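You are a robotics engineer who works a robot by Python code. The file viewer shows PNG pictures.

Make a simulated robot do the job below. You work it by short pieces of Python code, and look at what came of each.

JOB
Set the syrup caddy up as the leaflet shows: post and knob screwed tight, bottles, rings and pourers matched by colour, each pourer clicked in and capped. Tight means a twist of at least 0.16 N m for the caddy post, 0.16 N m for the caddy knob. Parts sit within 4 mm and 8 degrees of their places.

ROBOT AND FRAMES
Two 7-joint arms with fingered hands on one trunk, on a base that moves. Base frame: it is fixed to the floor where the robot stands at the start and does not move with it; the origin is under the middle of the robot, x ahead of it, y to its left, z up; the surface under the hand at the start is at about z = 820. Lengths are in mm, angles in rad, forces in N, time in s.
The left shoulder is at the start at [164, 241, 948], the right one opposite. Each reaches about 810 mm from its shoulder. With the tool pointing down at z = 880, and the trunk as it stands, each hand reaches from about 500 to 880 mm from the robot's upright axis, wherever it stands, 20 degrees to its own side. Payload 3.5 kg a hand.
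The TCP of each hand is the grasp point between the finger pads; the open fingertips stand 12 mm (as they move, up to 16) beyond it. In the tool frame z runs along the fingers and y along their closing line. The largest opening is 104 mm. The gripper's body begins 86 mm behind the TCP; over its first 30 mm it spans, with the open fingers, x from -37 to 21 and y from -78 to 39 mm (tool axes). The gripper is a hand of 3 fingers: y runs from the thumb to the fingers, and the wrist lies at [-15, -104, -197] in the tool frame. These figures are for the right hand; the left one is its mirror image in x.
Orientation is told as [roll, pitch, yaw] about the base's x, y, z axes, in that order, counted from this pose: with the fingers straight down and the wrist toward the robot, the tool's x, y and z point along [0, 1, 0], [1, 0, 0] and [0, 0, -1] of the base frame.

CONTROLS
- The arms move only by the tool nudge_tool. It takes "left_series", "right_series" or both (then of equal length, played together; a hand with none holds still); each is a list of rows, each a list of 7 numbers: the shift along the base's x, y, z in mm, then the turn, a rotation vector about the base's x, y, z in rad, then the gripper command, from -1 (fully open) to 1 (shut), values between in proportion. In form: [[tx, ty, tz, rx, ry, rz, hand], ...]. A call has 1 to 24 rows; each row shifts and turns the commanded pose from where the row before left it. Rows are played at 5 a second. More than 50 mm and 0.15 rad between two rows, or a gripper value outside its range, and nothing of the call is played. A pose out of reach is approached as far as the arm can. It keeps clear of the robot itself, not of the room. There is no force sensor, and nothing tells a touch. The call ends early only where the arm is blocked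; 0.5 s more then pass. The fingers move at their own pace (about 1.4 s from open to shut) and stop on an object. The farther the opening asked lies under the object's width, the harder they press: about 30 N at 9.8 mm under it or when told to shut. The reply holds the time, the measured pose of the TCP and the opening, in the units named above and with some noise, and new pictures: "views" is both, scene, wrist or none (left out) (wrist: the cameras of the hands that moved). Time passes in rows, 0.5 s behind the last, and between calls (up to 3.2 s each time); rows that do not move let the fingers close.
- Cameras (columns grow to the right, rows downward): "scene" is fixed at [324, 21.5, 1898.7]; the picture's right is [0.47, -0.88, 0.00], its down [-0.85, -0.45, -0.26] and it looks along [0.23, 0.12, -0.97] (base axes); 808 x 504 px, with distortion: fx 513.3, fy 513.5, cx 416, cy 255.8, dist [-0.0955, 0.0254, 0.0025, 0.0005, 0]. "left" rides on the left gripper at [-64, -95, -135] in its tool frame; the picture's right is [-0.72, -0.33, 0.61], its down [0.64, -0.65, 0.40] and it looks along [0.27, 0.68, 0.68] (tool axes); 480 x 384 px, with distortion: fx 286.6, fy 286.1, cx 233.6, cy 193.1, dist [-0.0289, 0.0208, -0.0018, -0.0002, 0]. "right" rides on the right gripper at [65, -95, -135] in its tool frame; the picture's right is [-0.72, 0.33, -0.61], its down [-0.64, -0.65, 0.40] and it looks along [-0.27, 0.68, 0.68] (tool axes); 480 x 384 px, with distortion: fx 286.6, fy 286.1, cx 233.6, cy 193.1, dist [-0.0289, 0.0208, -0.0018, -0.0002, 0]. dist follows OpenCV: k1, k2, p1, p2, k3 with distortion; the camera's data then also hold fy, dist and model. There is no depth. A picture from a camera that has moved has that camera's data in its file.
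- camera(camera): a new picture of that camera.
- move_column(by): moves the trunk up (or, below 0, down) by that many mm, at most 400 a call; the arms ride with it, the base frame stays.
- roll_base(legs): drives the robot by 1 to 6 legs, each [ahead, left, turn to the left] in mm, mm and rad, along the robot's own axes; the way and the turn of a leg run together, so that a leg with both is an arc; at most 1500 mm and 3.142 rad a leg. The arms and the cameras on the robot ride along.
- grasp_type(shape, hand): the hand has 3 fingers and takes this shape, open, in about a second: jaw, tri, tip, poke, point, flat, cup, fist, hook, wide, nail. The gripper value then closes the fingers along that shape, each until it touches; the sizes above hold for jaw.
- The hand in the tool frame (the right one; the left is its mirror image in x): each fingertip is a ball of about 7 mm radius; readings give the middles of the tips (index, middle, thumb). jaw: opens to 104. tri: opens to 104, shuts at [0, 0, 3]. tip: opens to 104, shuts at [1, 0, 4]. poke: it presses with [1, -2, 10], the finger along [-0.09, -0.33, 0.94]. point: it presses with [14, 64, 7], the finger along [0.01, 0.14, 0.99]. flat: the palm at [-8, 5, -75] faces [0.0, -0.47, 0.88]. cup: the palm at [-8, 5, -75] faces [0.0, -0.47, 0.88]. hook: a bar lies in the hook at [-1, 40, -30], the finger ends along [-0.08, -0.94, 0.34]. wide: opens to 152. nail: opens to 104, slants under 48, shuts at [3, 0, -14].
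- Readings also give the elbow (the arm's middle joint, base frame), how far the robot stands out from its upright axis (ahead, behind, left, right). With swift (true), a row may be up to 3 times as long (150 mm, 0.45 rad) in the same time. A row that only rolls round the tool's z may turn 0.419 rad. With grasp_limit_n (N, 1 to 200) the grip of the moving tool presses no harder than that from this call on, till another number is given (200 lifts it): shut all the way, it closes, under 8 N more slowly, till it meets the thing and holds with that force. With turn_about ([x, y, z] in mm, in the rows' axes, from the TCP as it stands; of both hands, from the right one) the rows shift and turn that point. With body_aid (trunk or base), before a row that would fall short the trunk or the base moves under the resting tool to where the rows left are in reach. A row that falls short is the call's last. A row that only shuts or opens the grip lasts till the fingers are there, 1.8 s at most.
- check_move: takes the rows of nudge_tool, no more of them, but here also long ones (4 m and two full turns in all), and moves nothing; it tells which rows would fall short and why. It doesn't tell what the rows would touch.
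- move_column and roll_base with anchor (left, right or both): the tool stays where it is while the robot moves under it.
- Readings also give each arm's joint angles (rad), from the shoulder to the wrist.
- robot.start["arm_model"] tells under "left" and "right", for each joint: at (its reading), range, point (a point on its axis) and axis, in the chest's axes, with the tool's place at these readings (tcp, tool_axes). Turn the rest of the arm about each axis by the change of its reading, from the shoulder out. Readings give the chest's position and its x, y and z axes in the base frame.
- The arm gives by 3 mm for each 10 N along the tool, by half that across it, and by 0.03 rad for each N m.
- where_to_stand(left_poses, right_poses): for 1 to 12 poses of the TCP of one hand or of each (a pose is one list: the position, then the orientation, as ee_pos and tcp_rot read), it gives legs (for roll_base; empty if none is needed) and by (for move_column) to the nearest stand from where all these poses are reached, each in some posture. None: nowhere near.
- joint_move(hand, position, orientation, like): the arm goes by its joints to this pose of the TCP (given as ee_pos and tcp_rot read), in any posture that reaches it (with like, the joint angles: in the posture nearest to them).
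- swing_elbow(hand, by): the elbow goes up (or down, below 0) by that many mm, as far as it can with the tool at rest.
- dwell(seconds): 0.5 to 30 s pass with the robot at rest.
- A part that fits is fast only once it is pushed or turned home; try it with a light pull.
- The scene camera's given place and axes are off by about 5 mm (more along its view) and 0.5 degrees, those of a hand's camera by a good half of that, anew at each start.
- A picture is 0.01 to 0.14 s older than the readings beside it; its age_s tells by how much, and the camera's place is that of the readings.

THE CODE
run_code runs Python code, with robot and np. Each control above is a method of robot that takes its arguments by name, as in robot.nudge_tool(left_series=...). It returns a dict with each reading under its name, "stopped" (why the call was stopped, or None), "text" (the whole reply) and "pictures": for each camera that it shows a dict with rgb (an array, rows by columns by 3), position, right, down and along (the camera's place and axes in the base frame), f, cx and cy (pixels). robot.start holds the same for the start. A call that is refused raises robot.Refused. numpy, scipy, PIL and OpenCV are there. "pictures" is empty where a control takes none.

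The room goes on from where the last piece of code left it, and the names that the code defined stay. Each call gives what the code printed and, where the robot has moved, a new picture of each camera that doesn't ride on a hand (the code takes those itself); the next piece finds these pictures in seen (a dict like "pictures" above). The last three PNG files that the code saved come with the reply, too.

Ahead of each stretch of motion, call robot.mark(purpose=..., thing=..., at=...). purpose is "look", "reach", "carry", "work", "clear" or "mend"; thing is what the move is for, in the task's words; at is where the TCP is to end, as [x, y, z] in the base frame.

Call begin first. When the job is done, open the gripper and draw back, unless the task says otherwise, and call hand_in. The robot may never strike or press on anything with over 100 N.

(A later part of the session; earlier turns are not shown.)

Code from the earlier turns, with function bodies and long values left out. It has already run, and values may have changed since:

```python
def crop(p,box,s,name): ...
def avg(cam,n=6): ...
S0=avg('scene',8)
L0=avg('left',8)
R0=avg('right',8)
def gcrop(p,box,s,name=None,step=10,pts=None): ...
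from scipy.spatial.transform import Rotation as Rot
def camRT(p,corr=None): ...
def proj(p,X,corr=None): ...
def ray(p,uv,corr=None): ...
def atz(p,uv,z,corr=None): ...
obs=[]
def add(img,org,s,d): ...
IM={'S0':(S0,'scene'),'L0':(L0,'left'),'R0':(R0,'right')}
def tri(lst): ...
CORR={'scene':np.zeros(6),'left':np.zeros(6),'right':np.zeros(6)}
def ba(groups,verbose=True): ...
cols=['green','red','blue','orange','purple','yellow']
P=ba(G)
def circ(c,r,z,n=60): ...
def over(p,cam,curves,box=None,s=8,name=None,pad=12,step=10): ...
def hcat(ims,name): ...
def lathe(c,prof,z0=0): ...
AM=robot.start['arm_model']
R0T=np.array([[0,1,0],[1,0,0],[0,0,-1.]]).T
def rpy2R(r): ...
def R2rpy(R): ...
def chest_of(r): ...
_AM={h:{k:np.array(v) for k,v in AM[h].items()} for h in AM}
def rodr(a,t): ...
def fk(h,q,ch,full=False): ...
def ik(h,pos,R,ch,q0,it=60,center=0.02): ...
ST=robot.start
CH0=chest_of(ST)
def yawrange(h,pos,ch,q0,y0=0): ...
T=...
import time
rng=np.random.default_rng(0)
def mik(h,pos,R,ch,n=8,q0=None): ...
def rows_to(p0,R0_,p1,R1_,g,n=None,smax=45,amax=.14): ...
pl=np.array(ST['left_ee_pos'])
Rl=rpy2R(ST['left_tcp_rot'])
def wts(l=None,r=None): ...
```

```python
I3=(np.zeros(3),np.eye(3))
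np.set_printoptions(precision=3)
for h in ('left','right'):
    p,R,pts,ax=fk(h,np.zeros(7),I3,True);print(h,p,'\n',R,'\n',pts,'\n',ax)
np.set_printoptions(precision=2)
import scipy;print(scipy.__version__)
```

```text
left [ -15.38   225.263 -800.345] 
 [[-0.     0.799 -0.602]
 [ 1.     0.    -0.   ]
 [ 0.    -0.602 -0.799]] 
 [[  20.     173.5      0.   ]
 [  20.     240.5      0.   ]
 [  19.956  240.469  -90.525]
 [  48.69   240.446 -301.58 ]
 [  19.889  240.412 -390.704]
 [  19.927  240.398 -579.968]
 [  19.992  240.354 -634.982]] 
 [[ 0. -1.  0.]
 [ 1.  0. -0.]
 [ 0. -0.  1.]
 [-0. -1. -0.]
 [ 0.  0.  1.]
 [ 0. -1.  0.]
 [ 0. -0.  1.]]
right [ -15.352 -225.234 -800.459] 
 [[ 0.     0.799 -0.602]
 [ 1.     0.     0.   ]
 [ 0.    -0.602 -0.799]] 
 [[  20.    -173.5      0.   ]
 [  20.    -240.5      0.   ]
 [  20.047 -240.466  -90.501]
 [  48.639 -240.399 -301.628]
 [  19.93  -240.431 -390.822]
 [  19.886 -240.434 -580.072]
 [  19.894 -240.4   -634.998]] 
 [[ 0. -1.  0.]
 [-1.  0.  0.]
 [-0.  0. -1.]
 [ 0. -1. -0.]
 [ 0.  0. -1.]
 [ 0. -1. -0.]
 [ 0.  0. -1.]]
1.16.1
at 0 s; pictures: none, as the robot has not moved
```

```python
import warnings;warnings.filterwarnings('ignore')
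Z0={h:fk(h,np.zeros(7),I3,True) for h in('left','right')}
def Ry(t):c,s=np.cos(t),np.sin(t);return np.array([[c,0,s],[0,1,0],[-s,0,c]])
def Rz(t):c,s=np.cos(t),np.sin(t);return np.array([[c,-s,0],[s,c,0],[0,0,1]])
def aik(h,pos,R,ch,nsw=72,marg=.06):
    sg=1 if h=='left' else -1
    p0,Rt0,pts,ax=Z0[h];S=pts[1];W0=pts[5];E=pts[3]-S;E[1]=0;F=W0-pts[3];F[1]=0
    Rc=ch[1].T@R;pc=ch[1].T@(np.array(pos,float)-ch[0])
    Rw=Rc@Rt0.T;W=pc-Rw@(p0-W0);d=W-S;D=np.linalg.norm(d)
    l1,l2=np.linalg.norm(E),np.linalg.norm(F)
    c=(D*D-l1*l1-l2*l2)/(2*l1*l2)
    if abs(c)>1:return np.zeros((0,7)),None,None
    q4=np.arccos(c)+np.arctan2(E[0],-E[2])-np.arctan2(F[0],-F[2])
    w=E+Ry(-q4)@F;u=d/D
    Ra=Rot.align_vectors([u],[w/np.linalg.norm(w)])[0]
    sw=np.linspace(0,2*np.pi,nsw,endpoint=False)
    Rs=(Rot.from_rotvec(sw[:,None]*u)*Ra)
    a=Rs.as_euler('YXZ');b=(Rot.from_matrix(Ry(-q4)).inv()*Rs.inv()*Rot.from_matrix(Rw)).as_euler('ZYZ')
    wrap=lambda x:(x+np.pi)%(2*np.pi)-np.pi
    out=[];el=[]
    elb=ch[0]+(S+Rs.apply(E))@ch[1].T
    for A in (a,np.c_[a[:,0]+np.pi,np.pi-a[:,1],a[:,2]+np.pi]):
        for B in (b,np.c_[b[:,0]+np.pi,-b[:,1],b[:,2]+np.pi]):
            out.append(wrap(np.c_[-A[:,0],sg*A[:,1],sg*A[:,2],np.full(nsw,q4),sg*B[:,0],-B[:,1],sg*B[:,2]]));el.append(elb)
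    Q=np.vstack(out);el=np.vstack(el);rg=_AM[h]['range']
    ok=((Q>rg[:,0]+marg)&(Q<rg[:,1]-marg)).all(1)
    return Q[ok],el[ok],ch[0]+ch[1]@W
Q,el,W=aik('left',ST['left_ee_pos'],Rl,CH0);print(len(Q),max(np.linalg.norm(fk('left',q,CH0)[0]-ST['left_ee_pos']) for q in Q))
Q,el,W=aik('right',ST['right_ee_pos'],Rl,CH0);print(len(Q),max(np.linalg.norm(fk('right',q,CH0)[0]-ST['right_ee_pos']) for q in Q))
def stand(x,y,hd,z): return (np.array([x,y,z],float),Rz(hd))
def okyaw(h,pos,ch,ys=np.arange(-3,3.01,.25)):
    s=''
    for y in ys:
        Q,el,W=aik(h,pos,rpy2R([0,0,y]),ch,36)
        ok=False
        if len(Q):
            e=(el-ch[0])@ch[1];w=(W-ch[0])@ch[1];sg=1 if h=='left' else -1
            m=(Q[:,5]<0)&((sg*e[:,1]>200)|(e[:,0]>220))&((w[0]>200)|(sg*w[1]>260))&(el[:,2]>950)
            ok=m.any()
        s+=('#' if ok else '.') if abs(y)>1e-6 else ('0' if ok else 'o')
    return s
T2=dict(T);T2.update(yel=[437,-52,935],green=[597,-119,935],c6=[418,176,843],r_yel=[676,130,955],r_red=[619,2,955],r_blue=[536,115,955])
for st in [(200,0,-.26,1155),(200,0,-.26,1255),(200,60,-.26,1205),(120,0,-.26,1205),(200,100,-.6,1205)]:
    print(st)
    for k,v in T2.items(): print('  %-8s'%k,okyaw('left',v,stand(*st)),'  ',okyaw('right',v,stand(*st)))
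```

```text
13 0.19773689916792417
6 0.13217538528724299
(200, 0, -0.26, 1155)
  post     ....########0#########...    ............o............
  hubpost  ############0#######.####    ............0#######.....
  knob     ############0#######.####    ............o............
  hubknob  ############0#######.####    ............0#######.....
  red      .........###0######......    ............o............
  c3       ........####0#####.......    ............o............
  c1       ..........##0######......    ............o............
  c5       ............o............    ............o............
  pyel     ##########..o..........##    ............o............
  blue     ##..........o......######    ............o.....######.
  r_or     ############0#######..###    ...........#0######......
  r_pur    ########....o#####.######    ..........##0###########.
  yel      ######......o....########    ######......o...#########
  green    ############0#####.....##    ##..########0############
  c6       ###.........o.......#####    ............o......##....
  r_yel    ############0#######..###    ............o..#.........
  r_red    ############0######.#####    .........###0#########...
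  r_blue   #######.....o.....#######    ............o#########...
(200, 0, -0.26, 1255)
  post     ....########0#########...    ............o............
  hubpost  ############0#####..#####    ............0########....
  knob     ############0############    ............o............
  hubknob  ############0######.#####    ............0########....
  red      .........###0#####.......    ............o............
  c3       .........###0####........    ............o............
  c1       ...........#0#####.......    ............o............
  c5       ########....o..........##    ............o............
  pyel     ############0.......#####    ............o............
  blue     ###.........o......######    ............o.....######.
  r_or     ############0#######..###    ...........#0######......
  r_pur    #########...0###..#######    ..........##0###########.
  yel      #######.....o....########    ######......o...#########
  green    ############0#####......#    ##..########0############
  c6       ########....o.......#####    ............o......##....
  r_yel    ############0######...###    ............o............
  r_red    ############0#####..#####    .........###0#########...
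  r_blue   ########....o.....#######    ............o########....
(200, 60, -0.26, 1205)
  post     ....########0#########...    ............o............
  hubpost  ############0######.#####    .........###0#########...
  knob     ############0#######..###    ............o............
  hubknob  ############0#######.####    .........###0#########...
  red      ........####0#####.......    ............o............
  c3       ........####0####........    ............o............
  c1       .........###0######......    ............o............
  c5       ##..........o.........###    ............o............
  pyel     #########...o.........###    ............o............
  blue     ###.........o......######    #...........o....########
  r_or     ############0#######...##    .........###0#######.....
  r_pur    ############0#####.######    #......#####0############
  yel      ########....o......######    #######.....o....########
  green    .###########0###.........    ##..########0############
  c6       #####.......o......######    ............o.....#####..
  r_yel    ############0######..####    ............0######......
  r_red    ############0######..####    ......######0##########..
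  r_blue   ########....o.#...#######    ..........##0##########..
(120, 0, -0.26, 1205)
  post     .......#####0######......    ............o............
  hubpost  ############0#######..###    ............o#####.......
  knob     ....########0#########...    ............o............
  hubknob  ############0########..##    ............o#####.......
  red      ............o............    ............o............
  c3       ............o............    ............o............
  c1       ............o............    ............o............
  c5       ########....o......######    ............o............
  pyel     ############o......######    ............o............
  blue     ######......o...#########    ............o..########..
  r_or     ...#########0#######.....    ............o............
  r_pur    ############0######.#####    ..........##0########....
  yel      ############0###..#######    ####...#####0############
  green    ..##########0#####.......    ......######0########....
  c6       ########....o....########    ............o..#####.....
  r_yel    ..##########0##########..    ............o............
  r_red    ############0########...#    ..........##0######......
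  r_blue   ############0#####..#####    ............o#######.....
(200, 100, -0.6, 1205)
  post     ############0############    ............o............
  hubpost  ########....o####.#######    ............0######......
  knob     ############0#####..#####    ............o............
  hubknob  ########....0#####.######    ............0######......
  red      .....#######0########....    ............o............
  c3       .....#######0#######.....    ............o............
  c1       .......#####0########....    ............o............
  c5       ............o............    ............o............
  pyel     ..#####.....o............    ............o............
  blue     #...........o.....#######    ............o....#######.
  r_or     ############0#####..#####    ............0###.........
  r_pur    ######......0##..########    .........###0#########...
  yel      ########....o...#########    ####........0############
  green    ############0#####....###    .....#######0#######.....
  c6       #...........o.......#####    ............o.....###....
  r_yel    ############0####...#####    ............o............
  r_red    ############0####..######    .........###0######......
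  r_blue   #####.......o...#########    ............o#######.....
at 0 s; pictures: none, as the robot has not moved
```

```python
robot.mark(purpose='reach',thing='caddy post',at=[788.5,234,1005])
r=robot.move_column(by=270,anchor='both');print(r['text'])
```

```text
time: 4.8
left_ee_pos: [389.9, 429.8, 1147.3]
left_tcp_rot: [0.001, 0.0, 0.0]
left_grip_width: 103.7
left_shape: jaw
left_fingertips: [[-5.9, 57.2, 2.9], [10.8, 59.3, 3.4], [-0.2, -58.5, 2.5]]
left_joint angles: [0.456, 1.173, 0.428, 2.15, 1.299, -1.855, 0.396]
left_elbow: [121.1, 523.1, 1132.3]
right_ee_pos: [512.2, -46.1, 1113.9]
right_tcp_rot: [-0.001, -0.001, 0.0]
right_grip_width: 103.6
right_shape: jaw
right_fingertips: [[5.1, 58.0, 3.3], [-10.6, 59.2, 3.4], [0.0, -59.7, 2.6]]
right_joint angles: [1.92, 0.405, -1.555, 1.829, 1.169, -1.527, 1.431]
right_elbow: [340.7, -335.3, 1292.8]
trunk travel left (down, up): [-320.0, 434.0]
robot x, y, heading: [-1.8, 1.8, -0.003]
stands out: [587.0, 240.0, 595.0, 386.0]
chest position: [40.1, 1.0, 1226.1]
chest axes: [[0.9937, 0.0, -0.1124], [0.0, 1.0, 0.0], [0.1124, 0.0, 0.9937]]
at 5 s; pictures: scene
```

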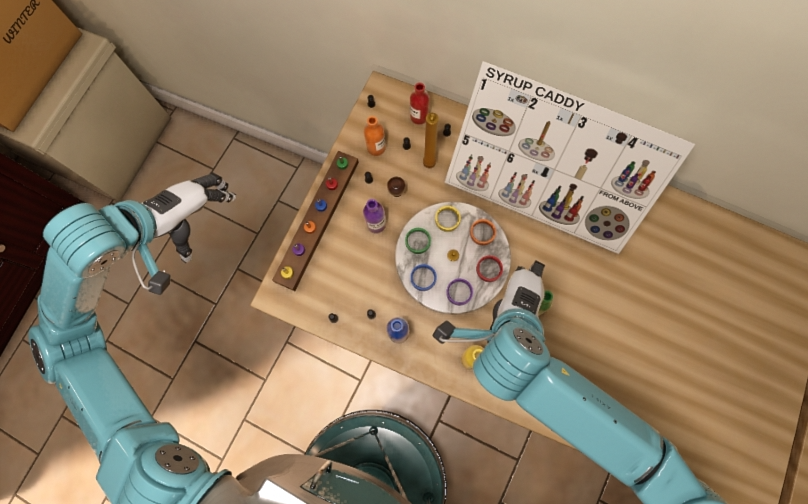

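```python
LAST=r
def stand2(x,y,hd,z=1226.1):
    return (np.array([x,y,0.])+Rz(hd)@np.array([42,0,z]),Rz(hd)@Ry(np.arcsin(.1124)))
for st in [(170,0,-.2),(170,40,-.15),(185,40,0),(70,0,-.1)]:
    print(st)
    for k,v in T2.items(): print('  %-8s'%k,okyaw('left',v,stand2(*st)),'  ',okyaw('right',v,stand2(*st)))
print(wts([T[k]+[0,0,0] for k in('post','red','c1','c3','hubknob')]))
```

```text
(170, 0, -0.2)
  post     ....########0#########...    ............o............
  hubpost  ############0######.#####    ...........#0########....
  knob     ############0############    ............o............
  hubknob  ############0######.#####    ...........#0########....
  red      .........###0#####.......    ............o............
  c3       .........###0####........    ............o............
  c1       ...........#0#####.......    ............o............
  c5       ######......o.........###    ............o............
  pyel     ############o........####    ............o............
  blue     ###.........o......######    ............o.....######.
  r_or     ############0#######..###    ...........#0#######.....
  r_pur    ########....o###..#######    ..........##0############
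  yel      #######.....o....########    ######......o....########
  green    ############0#####.....##    ###..#######0############
  c6       ######......o......######    ............o.....###....
  r_yel    ############0#######.####    ............o.####.......
  r_red    ############0######.#####    ........####0##########..
  r_blue   #######.....o.....#######    ............0#########...
(170, 40, -0.15)
  post     ....########0########....    ............o............
  hubpost  ############0######.#####    .........###0##########..
  knob     ############0#######...##    ............o............
  hubknob  ############0#######.####    .........###0##########..
  red      .........###0#####.......    ............o............
  c3       .........###0####........    ............o............
  c1       ..........##0#####.......    ............o............
  c5       #####.......o........####    ............o.......#....
  pyel     ##########..o........####    ............o............
  blue     ####........o......######    #...........o.....#######
  r_or     ############0#######...##    .........###0########....
  r_pur    ############0#####.######    ####...#####0############
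  yel      ########....o......######    #######.....o.....#######
  green    .###########0##..........    ###..#######0############
  c6       ######......o......######    ............o.....######.
  r_yel    ############0#######..###    ...........#0#######.....
  r_red    ############0######..####    .....#######0############
  r_blue   ########....o.##..#######    ...........#0###########.
(185, 40, 0)
  post     .....#######0#######.....    ............o............
  hubpost  ############0#######.####    #.....######0############
  knob     ############0########...#    ............o............
  hubknob  ############0#######.####    #......#####0############
  red      ..........##0####........    ............o............
  c3       ..........##0###.........    ............o............
  c1       ...........#0####........    ............o............
  c5       ######......o........####    ............o......####..
  pyel     ##########..o.......#####    ............o............
  blue     #####.......o.......#####    ####........o.....#######
  r_or     .###########0#######.....    ......######0##########..
  r_pur    ############0####..######    ######..####0############
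  yel      ########....o.........###    ######......o.......#####
  green    ...#########0............    #####..#####0############
  c6       #######.....o......######    ............o.....#######
  r_yel    ############0#######...##    .........###0#########...
  r_red    ############0######.....#    ####..######0############
  r_blue   #########...o###...######    ##.......###0############
(70, 0, -0.1)
  post     .........###0####........    ............o............
  hubpost  .###########0#########...    ...........#0######......
  knob     .......#####0#######.....    ............o............
  hubknob  .###########0########....    ...........#0######......
  red      ............o............    ............o............
  c3       ............o............    ............o............
  c1       ............o............    ............o............
  c5       ##########..o....########    ............o....#.......
  pyel     ############0#######.####    ............o............
  blue     ########....o..#..#######    ............o###########.
  r_or     .....#######0#####.......    ............0####........
  r_pur    ############0#######.####    ........####0##########..
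  yel      ############0###...######    #####...####0############
  green    ....########0###.........    ....########0#########...
  c6       ###########.o###..#######    ............o########....
  r_yel    ....########0#######.....    ............o............
  r_red    ...#########0######......    ........####0#######.....
  r_blue   ############0######..####    ...........#0########....
([[225.0, 75.0, 0.0], [0.0, 0.0, -0.262]], 0.0)
at 5 s; pictures: scene
```

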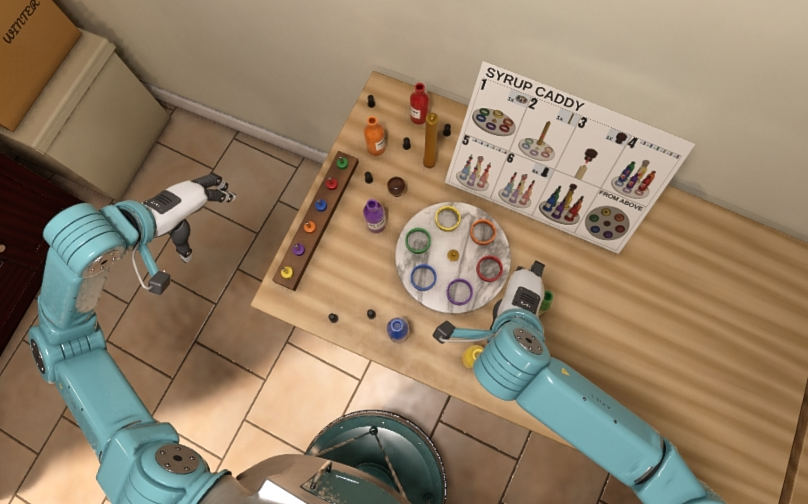

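```python
r=robot.roll_base(legs=[[178,53,-.167]]);LAST=r;print(r['text'])
L1=avg('left',4);R1=avg('right',4)
def allmodels():
    cv=[]
    for c in cols: cv+=lathe(P['m_'+c],[(21,0),(11,121),(7,121)],823.5)+lathe(P['r_'+c],[(27,855.9),(23,855.9)])+lathe(P['p_'+c],[(12,856.7),(3,882.2)])
    cv+=lathe(P['posttop'],[(14,823.5),(12,1018.3),(3,1028.3)])+lathe(P['knob'],[(10,823.5),(20,852)])+lathe(P['hub'],[(12.5,843),(3,853),(124,841)])
    for c in ['c1','c2','c3','c4','c5','c6']: cv+=lathe(P[c],[(8.5,823.5),(6,852.3)])
    return cv
def vis(p,cam,cv):
    M,t=camRT(p);return [c for c in cv if ((((c-t)@M)[:,2])/np.linalg.norm(c-t,axis=1)).min()>.55]
over(L1,'left',vis(L1,'left',allmodels()),(0,0,480,384),3.3,'a.png',step=20);over(R1,'right',vis(R1,'right',allmodels()),(0,0,480,384),3.3,'b.png',step=20)
```

```text
time: 6.6
left_ee_pos: [637.9, 397.6, 1147.1]
left_tcp_rot: [0.0, 0.0, -0.167]
left_grip_width: 103.7
left_shape: jaw
left_fingertips: [[-5.9, 57.2, 2.9], [10.8, 59.3, 3.4], [-0.2, -58.5, 2.5]]
left_joint angles: [0.457, 1.175, 0.426, 2.149, 1.3, -1.855, 0.396]
left_elbow: [387.9, 536.0, 1136.0]
right_ee_pos: [679.8, -92.3, 1114.9]
right_tcp_rot: [0.0, -0.001, -0.164]
right_grip_width: 103.6
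right_shape: jaw
right_fingertips: [[5.1, 58.0, 3.3], [-10.6, 59.2, 3.4], [0.0, -59.7, 2.6]]
right_joint angles: [1.922, 0.405, -1.555, 1.831, 1.171, -1.527, 1.431]
right_elbow: [463.3, -349.3, 1291.6]
trunk travel left (down, up): [-320.0, 434.0]
robot x, y, heading: [182.1, 34.2, -0.163]
stands out: [587.0, 240.0, 595.0, 386.0]
chest position: [221.9, 30.3, 1225.6]
chest axes: [[0.9802, -0.163, -0.1126], [0.164, 0.9865, -0.0002], [0.1111, -0.0182, 0.9936]]
at 7 s; pictures: scene, a.png, b.png
```

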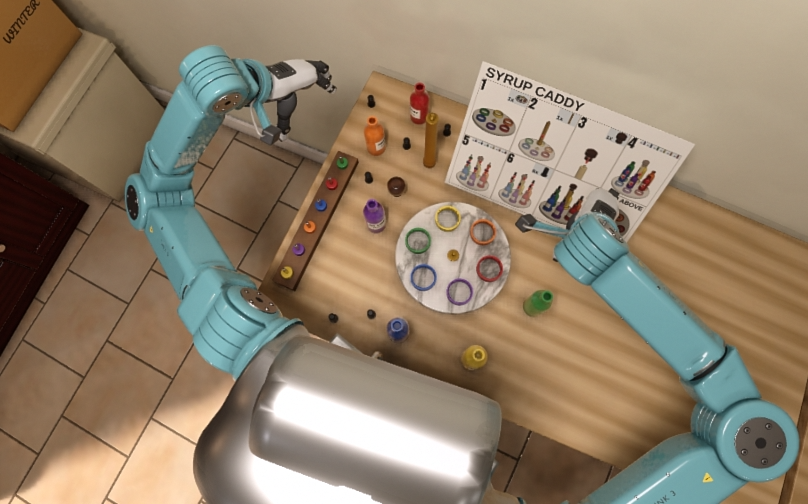

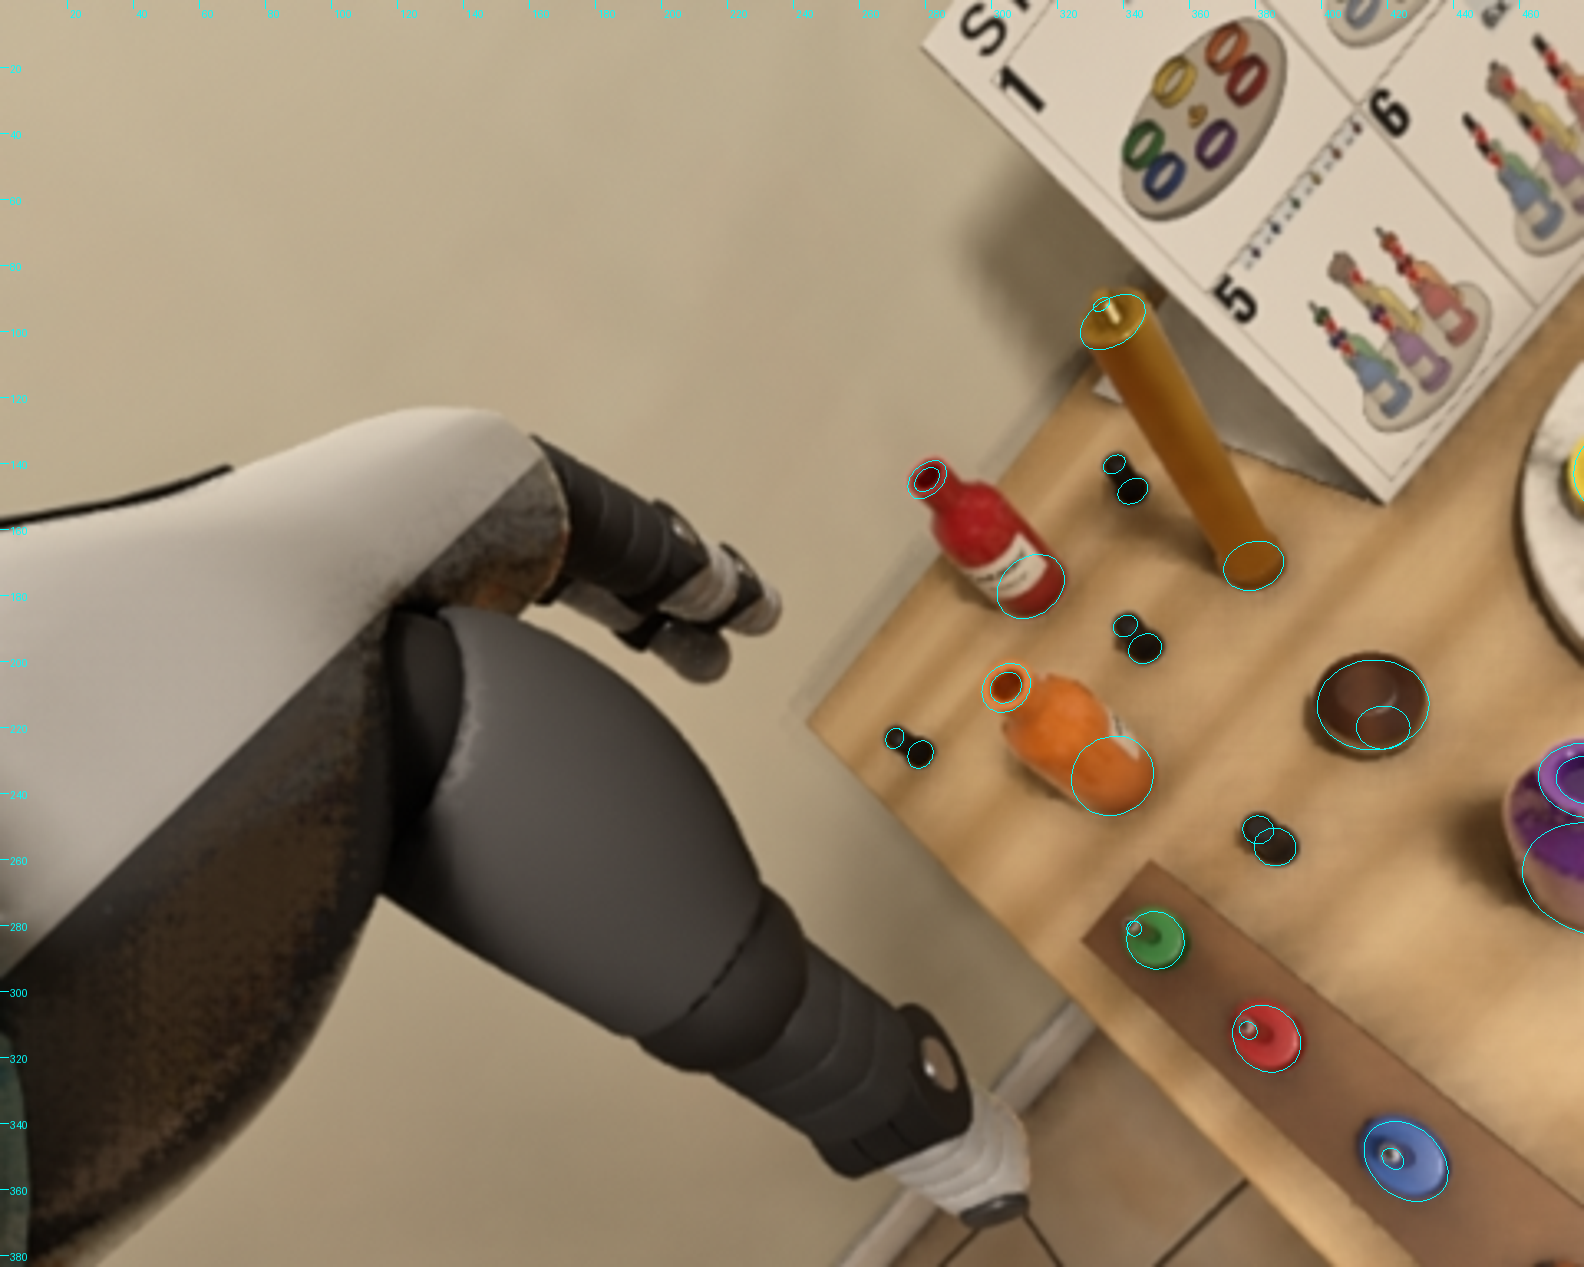

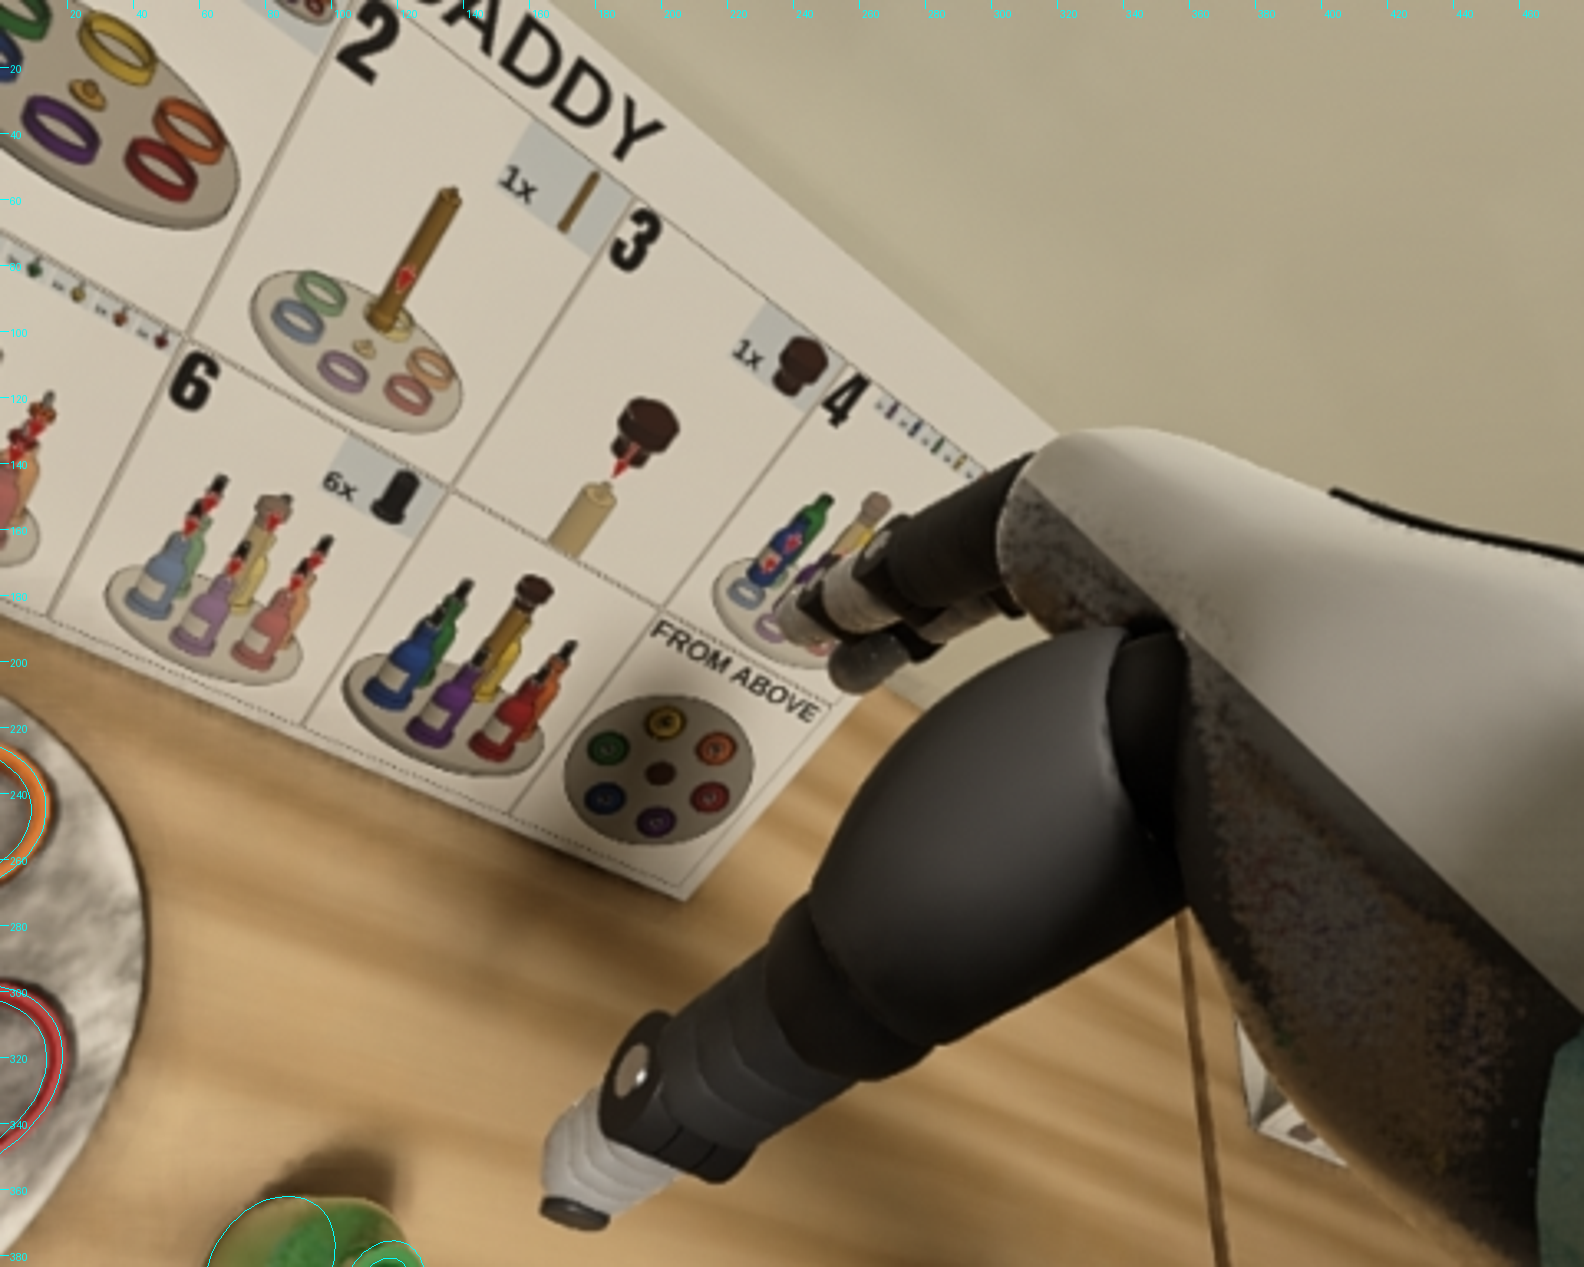

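```python
IM['L1']=(L1,'left')
a=gcrop(L1,(315,75,360,120),16);b=gcrop(L0,(275,0,320,45),16)
hcat([a,b],'a.png')
print('leaflet TL',tri([(L1,(921/3.3-.5,46/3.3-.5),CORR['left']),(S0,(430+264/5-.5,50+55/5-.5),CORR['scene'])]))
def campose(h,pos,R):
    ref={'left':(L0,ST['left_ee_pos'],ST['left_tcp_rot']),'right':(R0,ST['right_ee_pos'],ST['right_tcp_rot'])}[h]
    M,t=camRT(ref[0]);Rr=rpy2R(ref[2]);p=dict(ref[0])
    Mn=R@Rr.T@M;p['position']=np.array(pos)+R@Rr.T@(t-np.array(ref[1]));p['right'],p['down'],p['along']=Mn.T
    return p
for pos,y in [((620,-190,1000),1.2),((640,-180,980),.9),((660,-170,980),1.2),((660,-170,980),1.5),((640,-170,1000),.7)]:
    p=campose('right',pos,rpy2R([0,0,y]));print(pos,y,p['position'],proj(p,np.array([[611,82,843],[611,82,1040],[611,82,1080.]])).ravel())
```

```text
leaflet TL [ 906.93  191.34 1084.75]
(620, -190, 1000) 1.2 [ 525.1  -255.64 1134.06] [168.97 101.51 258.32 -18.8  287.56 -58.58]
(640, -180, 980) 0.9 [ 529.94 -214.66 1114.06] [ 101.08   66.98  179.37 -122.66  209.03 -203.03]
(660, -170, 980) 1.2 [ 565.1  -235.64 1114.06] [ 146.26   86.64  239.27  -63.98  272.29 -119.23]
(660, -170, 980) 1.5 [ 588.74 -260.75 1114.06] [195.89 113.61 299.19  -2.83 333.23 -41.52]
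(640, -170, 1000) 0.7 [ 525.25 -182.11 1134.06] [  49.57   76.83   99.51 -134.04  117.32 -233.83]
at 7 s; pictures: a.png
```

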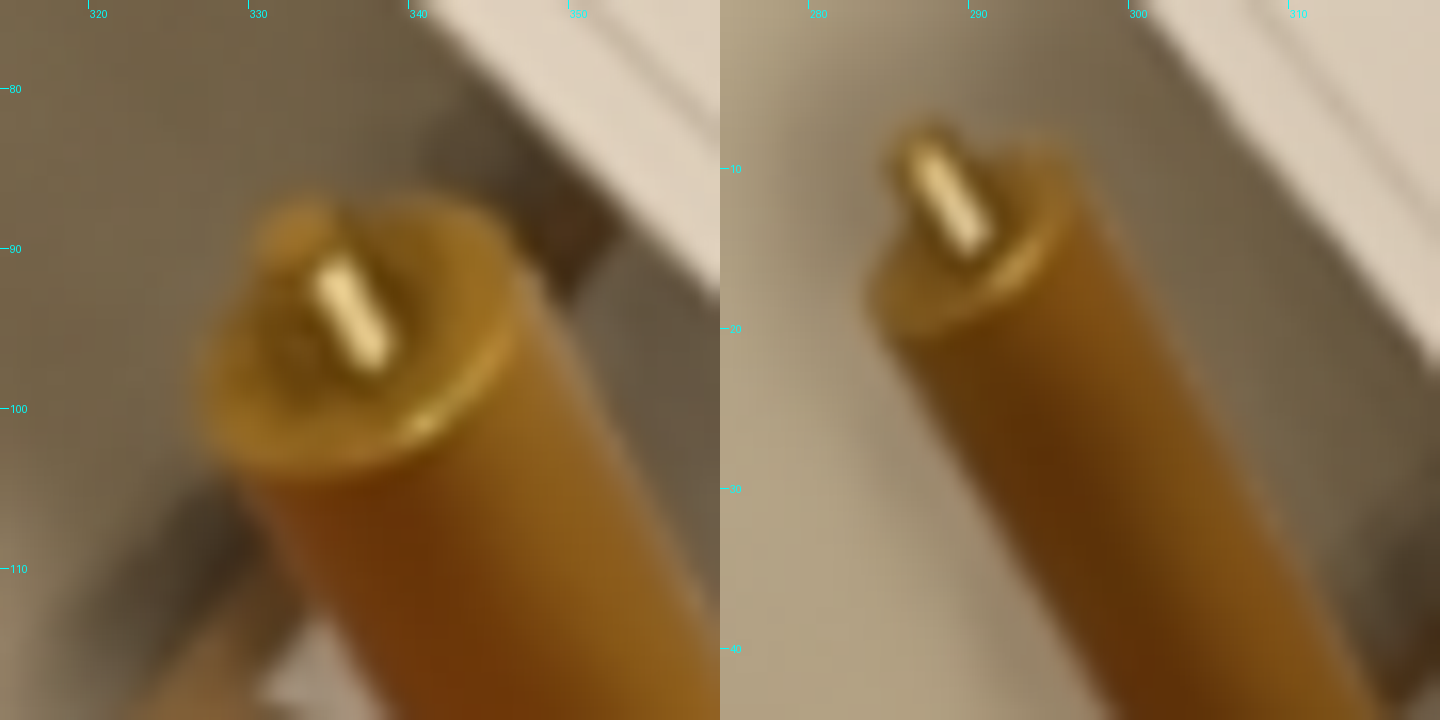

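```python
obs[:]=[o for o in obs if not(o[0]=='L0' and o[1]=='posttop')]
obs.append(('L0','posttop',np.array([290.2,14.2])));obs.append(('L1','posttop',np.array([336.9,95.6])))
print(tri([(IM[i][0],uv,CORR[IM[i][1]]) for i,k,uv in obs if k=='posttop']),P['posttop'])
def gval(w): return float(np.clip(1-w/52.,-1,1))
def read(n=4,cam='scene'):
    rs=[robot.camera(camera=cam) for i in range(n)];o=dict(rs[-1])
    for k in('left_ee_pos','right_ee_pos','left_tcp_rot','right_tcp_rot','left_grip_width','right_grip_width'):
        if k in o:o[k]=np.mean([x[k] for x in rs],0)
    return o
r=read();print({k:v for k,v in r.items() if k not in('pictures','text')})
```

```text
[ 787.7   233.47 1019.75] [ 788.52  234.05 1018.25]
{'stopped': None, 'taken': ''}
at 7 s; pictures: none, as the robot has not moved
```

```python
P['posttop']=np.array([787.8,233.5,1019.5])
CMD={h:[np.array(LAST[h+'_ee_pos']),rpy2R(LAST[h+'_tcp_rot']),-1.] for h in('left','right')}
def asR(o): return rpy2R([0,0,o]) if np.ndim(o)==0 else (rpy2R(o) if np.ndim(o)==1 else o)
def plan(h,wps,start=None,acc=14.,wmax=.135):
    """wps: (pos, ori, grip, vmax mm/row, blend radius). returns list of (pos,R,g) per row"""
    s=start or CMD[h]
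    pts=[(np.array(s[0],float),s[1],s[2])]+[(np.array(w[0],float),asR(w[1]),w[2]) for w in wps]
    # keep a continuous rotation vector relative to the start
    X=[np.r_[pts[0][0],0,0,0,pts[0][2]]]
    for a,b in zip(pts[:-1],pts[1:]):
        rv=Rot.from_matrix(b[1]@pts[0][1].T).as_rotvec();prev=X[-1][3:6];n=np.linalg.norm(rv)
        if n>1e-6:
            alt=rv*(n-2*np.pi)/n
            if np.linalg.norm(alt-prev)<np.linalg.norm(rv-prev):rv=alt
        X.append(np.r_[b[0],rv,b[2]])
    X=np.array(X);ln=lambda d:max(np.linalg.norm(d[:3]),np.linalg.norm(d[3:6])*45/wmax,abs(d[6])*60,1e-6)
    D=[];V=[];cur=X[0]
    for i in range(1,len(X)):
        v=wps[i-1][3] if len(wps[i-1])>3 else 45;b=wps[i-1][4] if len(wps[i-1])>4 and i<len(X)-1 else 0
        if b>0:
            l0=ln(X[i]-X[i-1]);l1=ln(X[i+1]-X[i]);A=X[i]+(X[i-1]-X[i])*min(b/l0,.5);B=X[i]+(X[i+1]-X[i])*min(b/l1,.5)
        else:A=B=X[i]
        n=int(ln(A-cur)/.5)+2
        for t in np.linspace(0,1,n)[1:]:D.append(cur+(A-cur)*t);V.append(v)
        if b>0:
            v2=wps[i][3] if len(wps[i])>3 else 45
            for t in np.linspace(0,1,80)[1:]:D.append((1-t)**2*A+2*t*(1-t)*X[i]+t*t*B);V.append(v+(v2-v)*t)
        cur=B
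    D=np.vstack([X[0],D]);ds=np.array([ln(d) for d in np.diff(D,axis=0)]);v=np.r_[0,np.array(V,float)];v[-1]=0
    for i in range(1,len(v)):v[i]=min(v[i],np.sqrt(v[i-1]**2+2*acc*ds[i-1]))
    for i in range(len(v)-2,-1,-1):v[i]=min(v[i],np.sqrt(v[i+1]**2+2*acc*ds[i]))
    t=np.r_[0,np.cumsum(ds/np.maximum((v[1:]+v[:-1])/2,.5))];n=max(1,int(np.ceil(t[-1])))
    S=np.array([np.interp(np.linspace(0,t[-1],n+1)[1:],t,D[:,k]) for k in range(7)]).T
    return [(x[:3],Rot.from_rotvec(x[3:6]).as_matrix()@pts[0][1],float(x[6])) for x in S]
def torows(h,seq,start=None):
    s=start or CMD[h];p,R=s[0],s[1];rows=[]
    for q,Q,g in seq:
        rows.append([float(x) for x in np.r_[q-p,Rot.from_matrix(Q@R.T).as_rotvec(),np.clip(g,-1,1)]]);p,R=q,Q
    return rows
def pad(seqs):
    n=max(len(s) for s in seqs.values());return {h:s+[s[-1]]*(n-len(s)) for h,s in seqs.items()},n
def check(**seqs):
    seqs,n=pad(seqs);k=int(np.ceil(n/24))
    idx=sorted(set(list(range(k-1,n,k))+[n-1]))[-24:]
    t=robot.check_move(**{h+'_series':torows(h,[s[i] for i in idx]) for h,s in seqs.items()})['text']
    t='\n'.join(l for l in t.split('\n') if 'fingertips at' not in l);return n,t
def status(r,hs):
    for h in hs:
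        e=np.array(r[h+'_ee_pos'])-CMD[h][0];a=Rot.from_matrix(rpy2R(r[h+'_tcp_rot'])@CMD[h][1].T).as_rotvec()
        print(f"t={r['time']} {h} pos {r[h+'_ee_pos']} rot {r[h+'_tcp_rot']} err {np.round(e,1)} mrad {np.round(a*1000)} w {r[h+'_grip_width']} q {r[h+'_joint angles']} elb {r[h+'_elbow']}")
def go(kw=None,quiet=False,**seqs):
    global LAST
    seqs,n=pad(seqs);nc=int(np.ceil(n/24));m=int(np.ceil(n/nc))
    for i in range(0,n,m):
        a={h+'_series':torows(h,s[i:i+m]) for h,s in seqs.items()}
        r=robot.nudge_tool(**a,**(kw or {}));LAST=r
        for h,s in seqs.items():CMD[h]=list(s[i:i+m][-1])
        if r['stopped']:
            print('STOPPED',r['stopped']);status(r,seqs);print(r['text']);raise RuntimeError('stopped')
    if not quiet:status(r,seqs)
    return r
def tcp_for(c,yaw,z,off=(2.5,0.5),h='left'):
    R=asR(yaw);o=np.array([off[0]*(1 if h=='left' else -1),off[1],0]);p=np.array([c[0],c[1],z])-R@o;p[2]=z;return p
sl=plan('left',[(tcp_for(P['posttop'],.6,1062),.6,gval(56))])
sr=plan('right',[((650,-175,1050),1.2,-1)])
print(check(left=sl,right=sr))
# the rest of the way: post to hub at various yaw, then roll
for y0 in (.9,1.2,1.5):
    seq=plan('left',[(tcp_for(P['posttop'],.6,1062),.6,0),((788,234,1000),.6,0),((788,234,1060),.6,0),((611,82,1040),y0,0),((611,82,1020),y0-1.5,0),((611,82,1020),y0-3,0),((611,82,1020),y0-4,0)])
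    print(y0,check(left=seq,right=sr))
```

```text
(14, 'every row is in reach')
0.9 (47, 'every row is in reach')
1.2 (47, 'every row is in reach')
1.5 (48, 'every row is in reach')
at 7 s; pictures: scene
```

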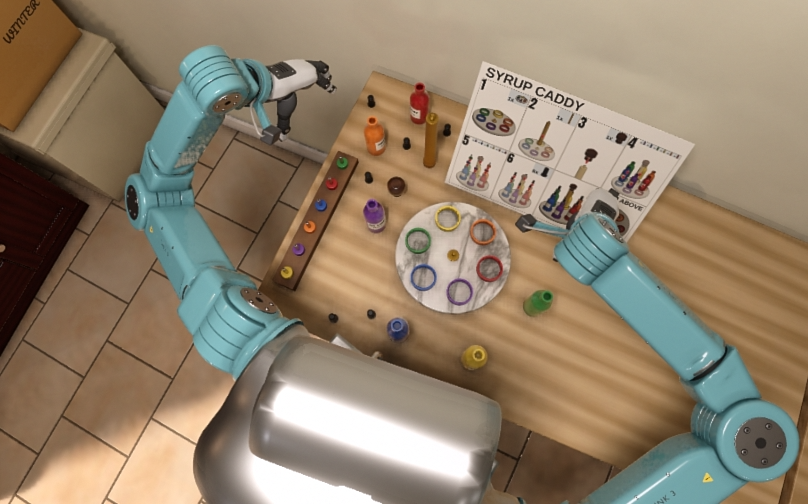

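```python
r=go(left=sl,right=sr)
L2=avg('left',4);R2=avg('right',4)
over(L2,'left',vis(L2,'left',allmodels()),(100,100,420,384),4.5,'a.png',step=20);over(R2,'right',vis(R2,'right',allmodels()),(0,0,340,260),4.5,'b.png',step=20)
print(r['left_fingertips'])
```

```text
t=9.8 left pos [787.7, 229.8, 1062.2] rot [0.0, 0.001, 0.602] err [-1.1 -1.4  0.2] mrad [-1.  1.  2.] w 55.9 q [1.353, 0.698, -0.986, 1.728, 0.665, -1.944, 1.408] elb [547.9, 400.3, 1156.9]
t=9.8 right pos [650.4, -175.7, 1049.1] rot [0.002, -0.004, 1.2] err [ 0.4 -0.7 -0.9] mrad [4. 0. 0.] w 103.6 q [1.627, 0.794, -1.415, 1.688, 1.857, -1.115, -0.529] elb [397.2, -437.9, 1210.7]
[[-6.4, 34.8, 4.2], [10.9, 36.0, 4.3], [-0.2, -36.4, 3.1]]
at 10 s; pictures: scene, a.png, b.png
```

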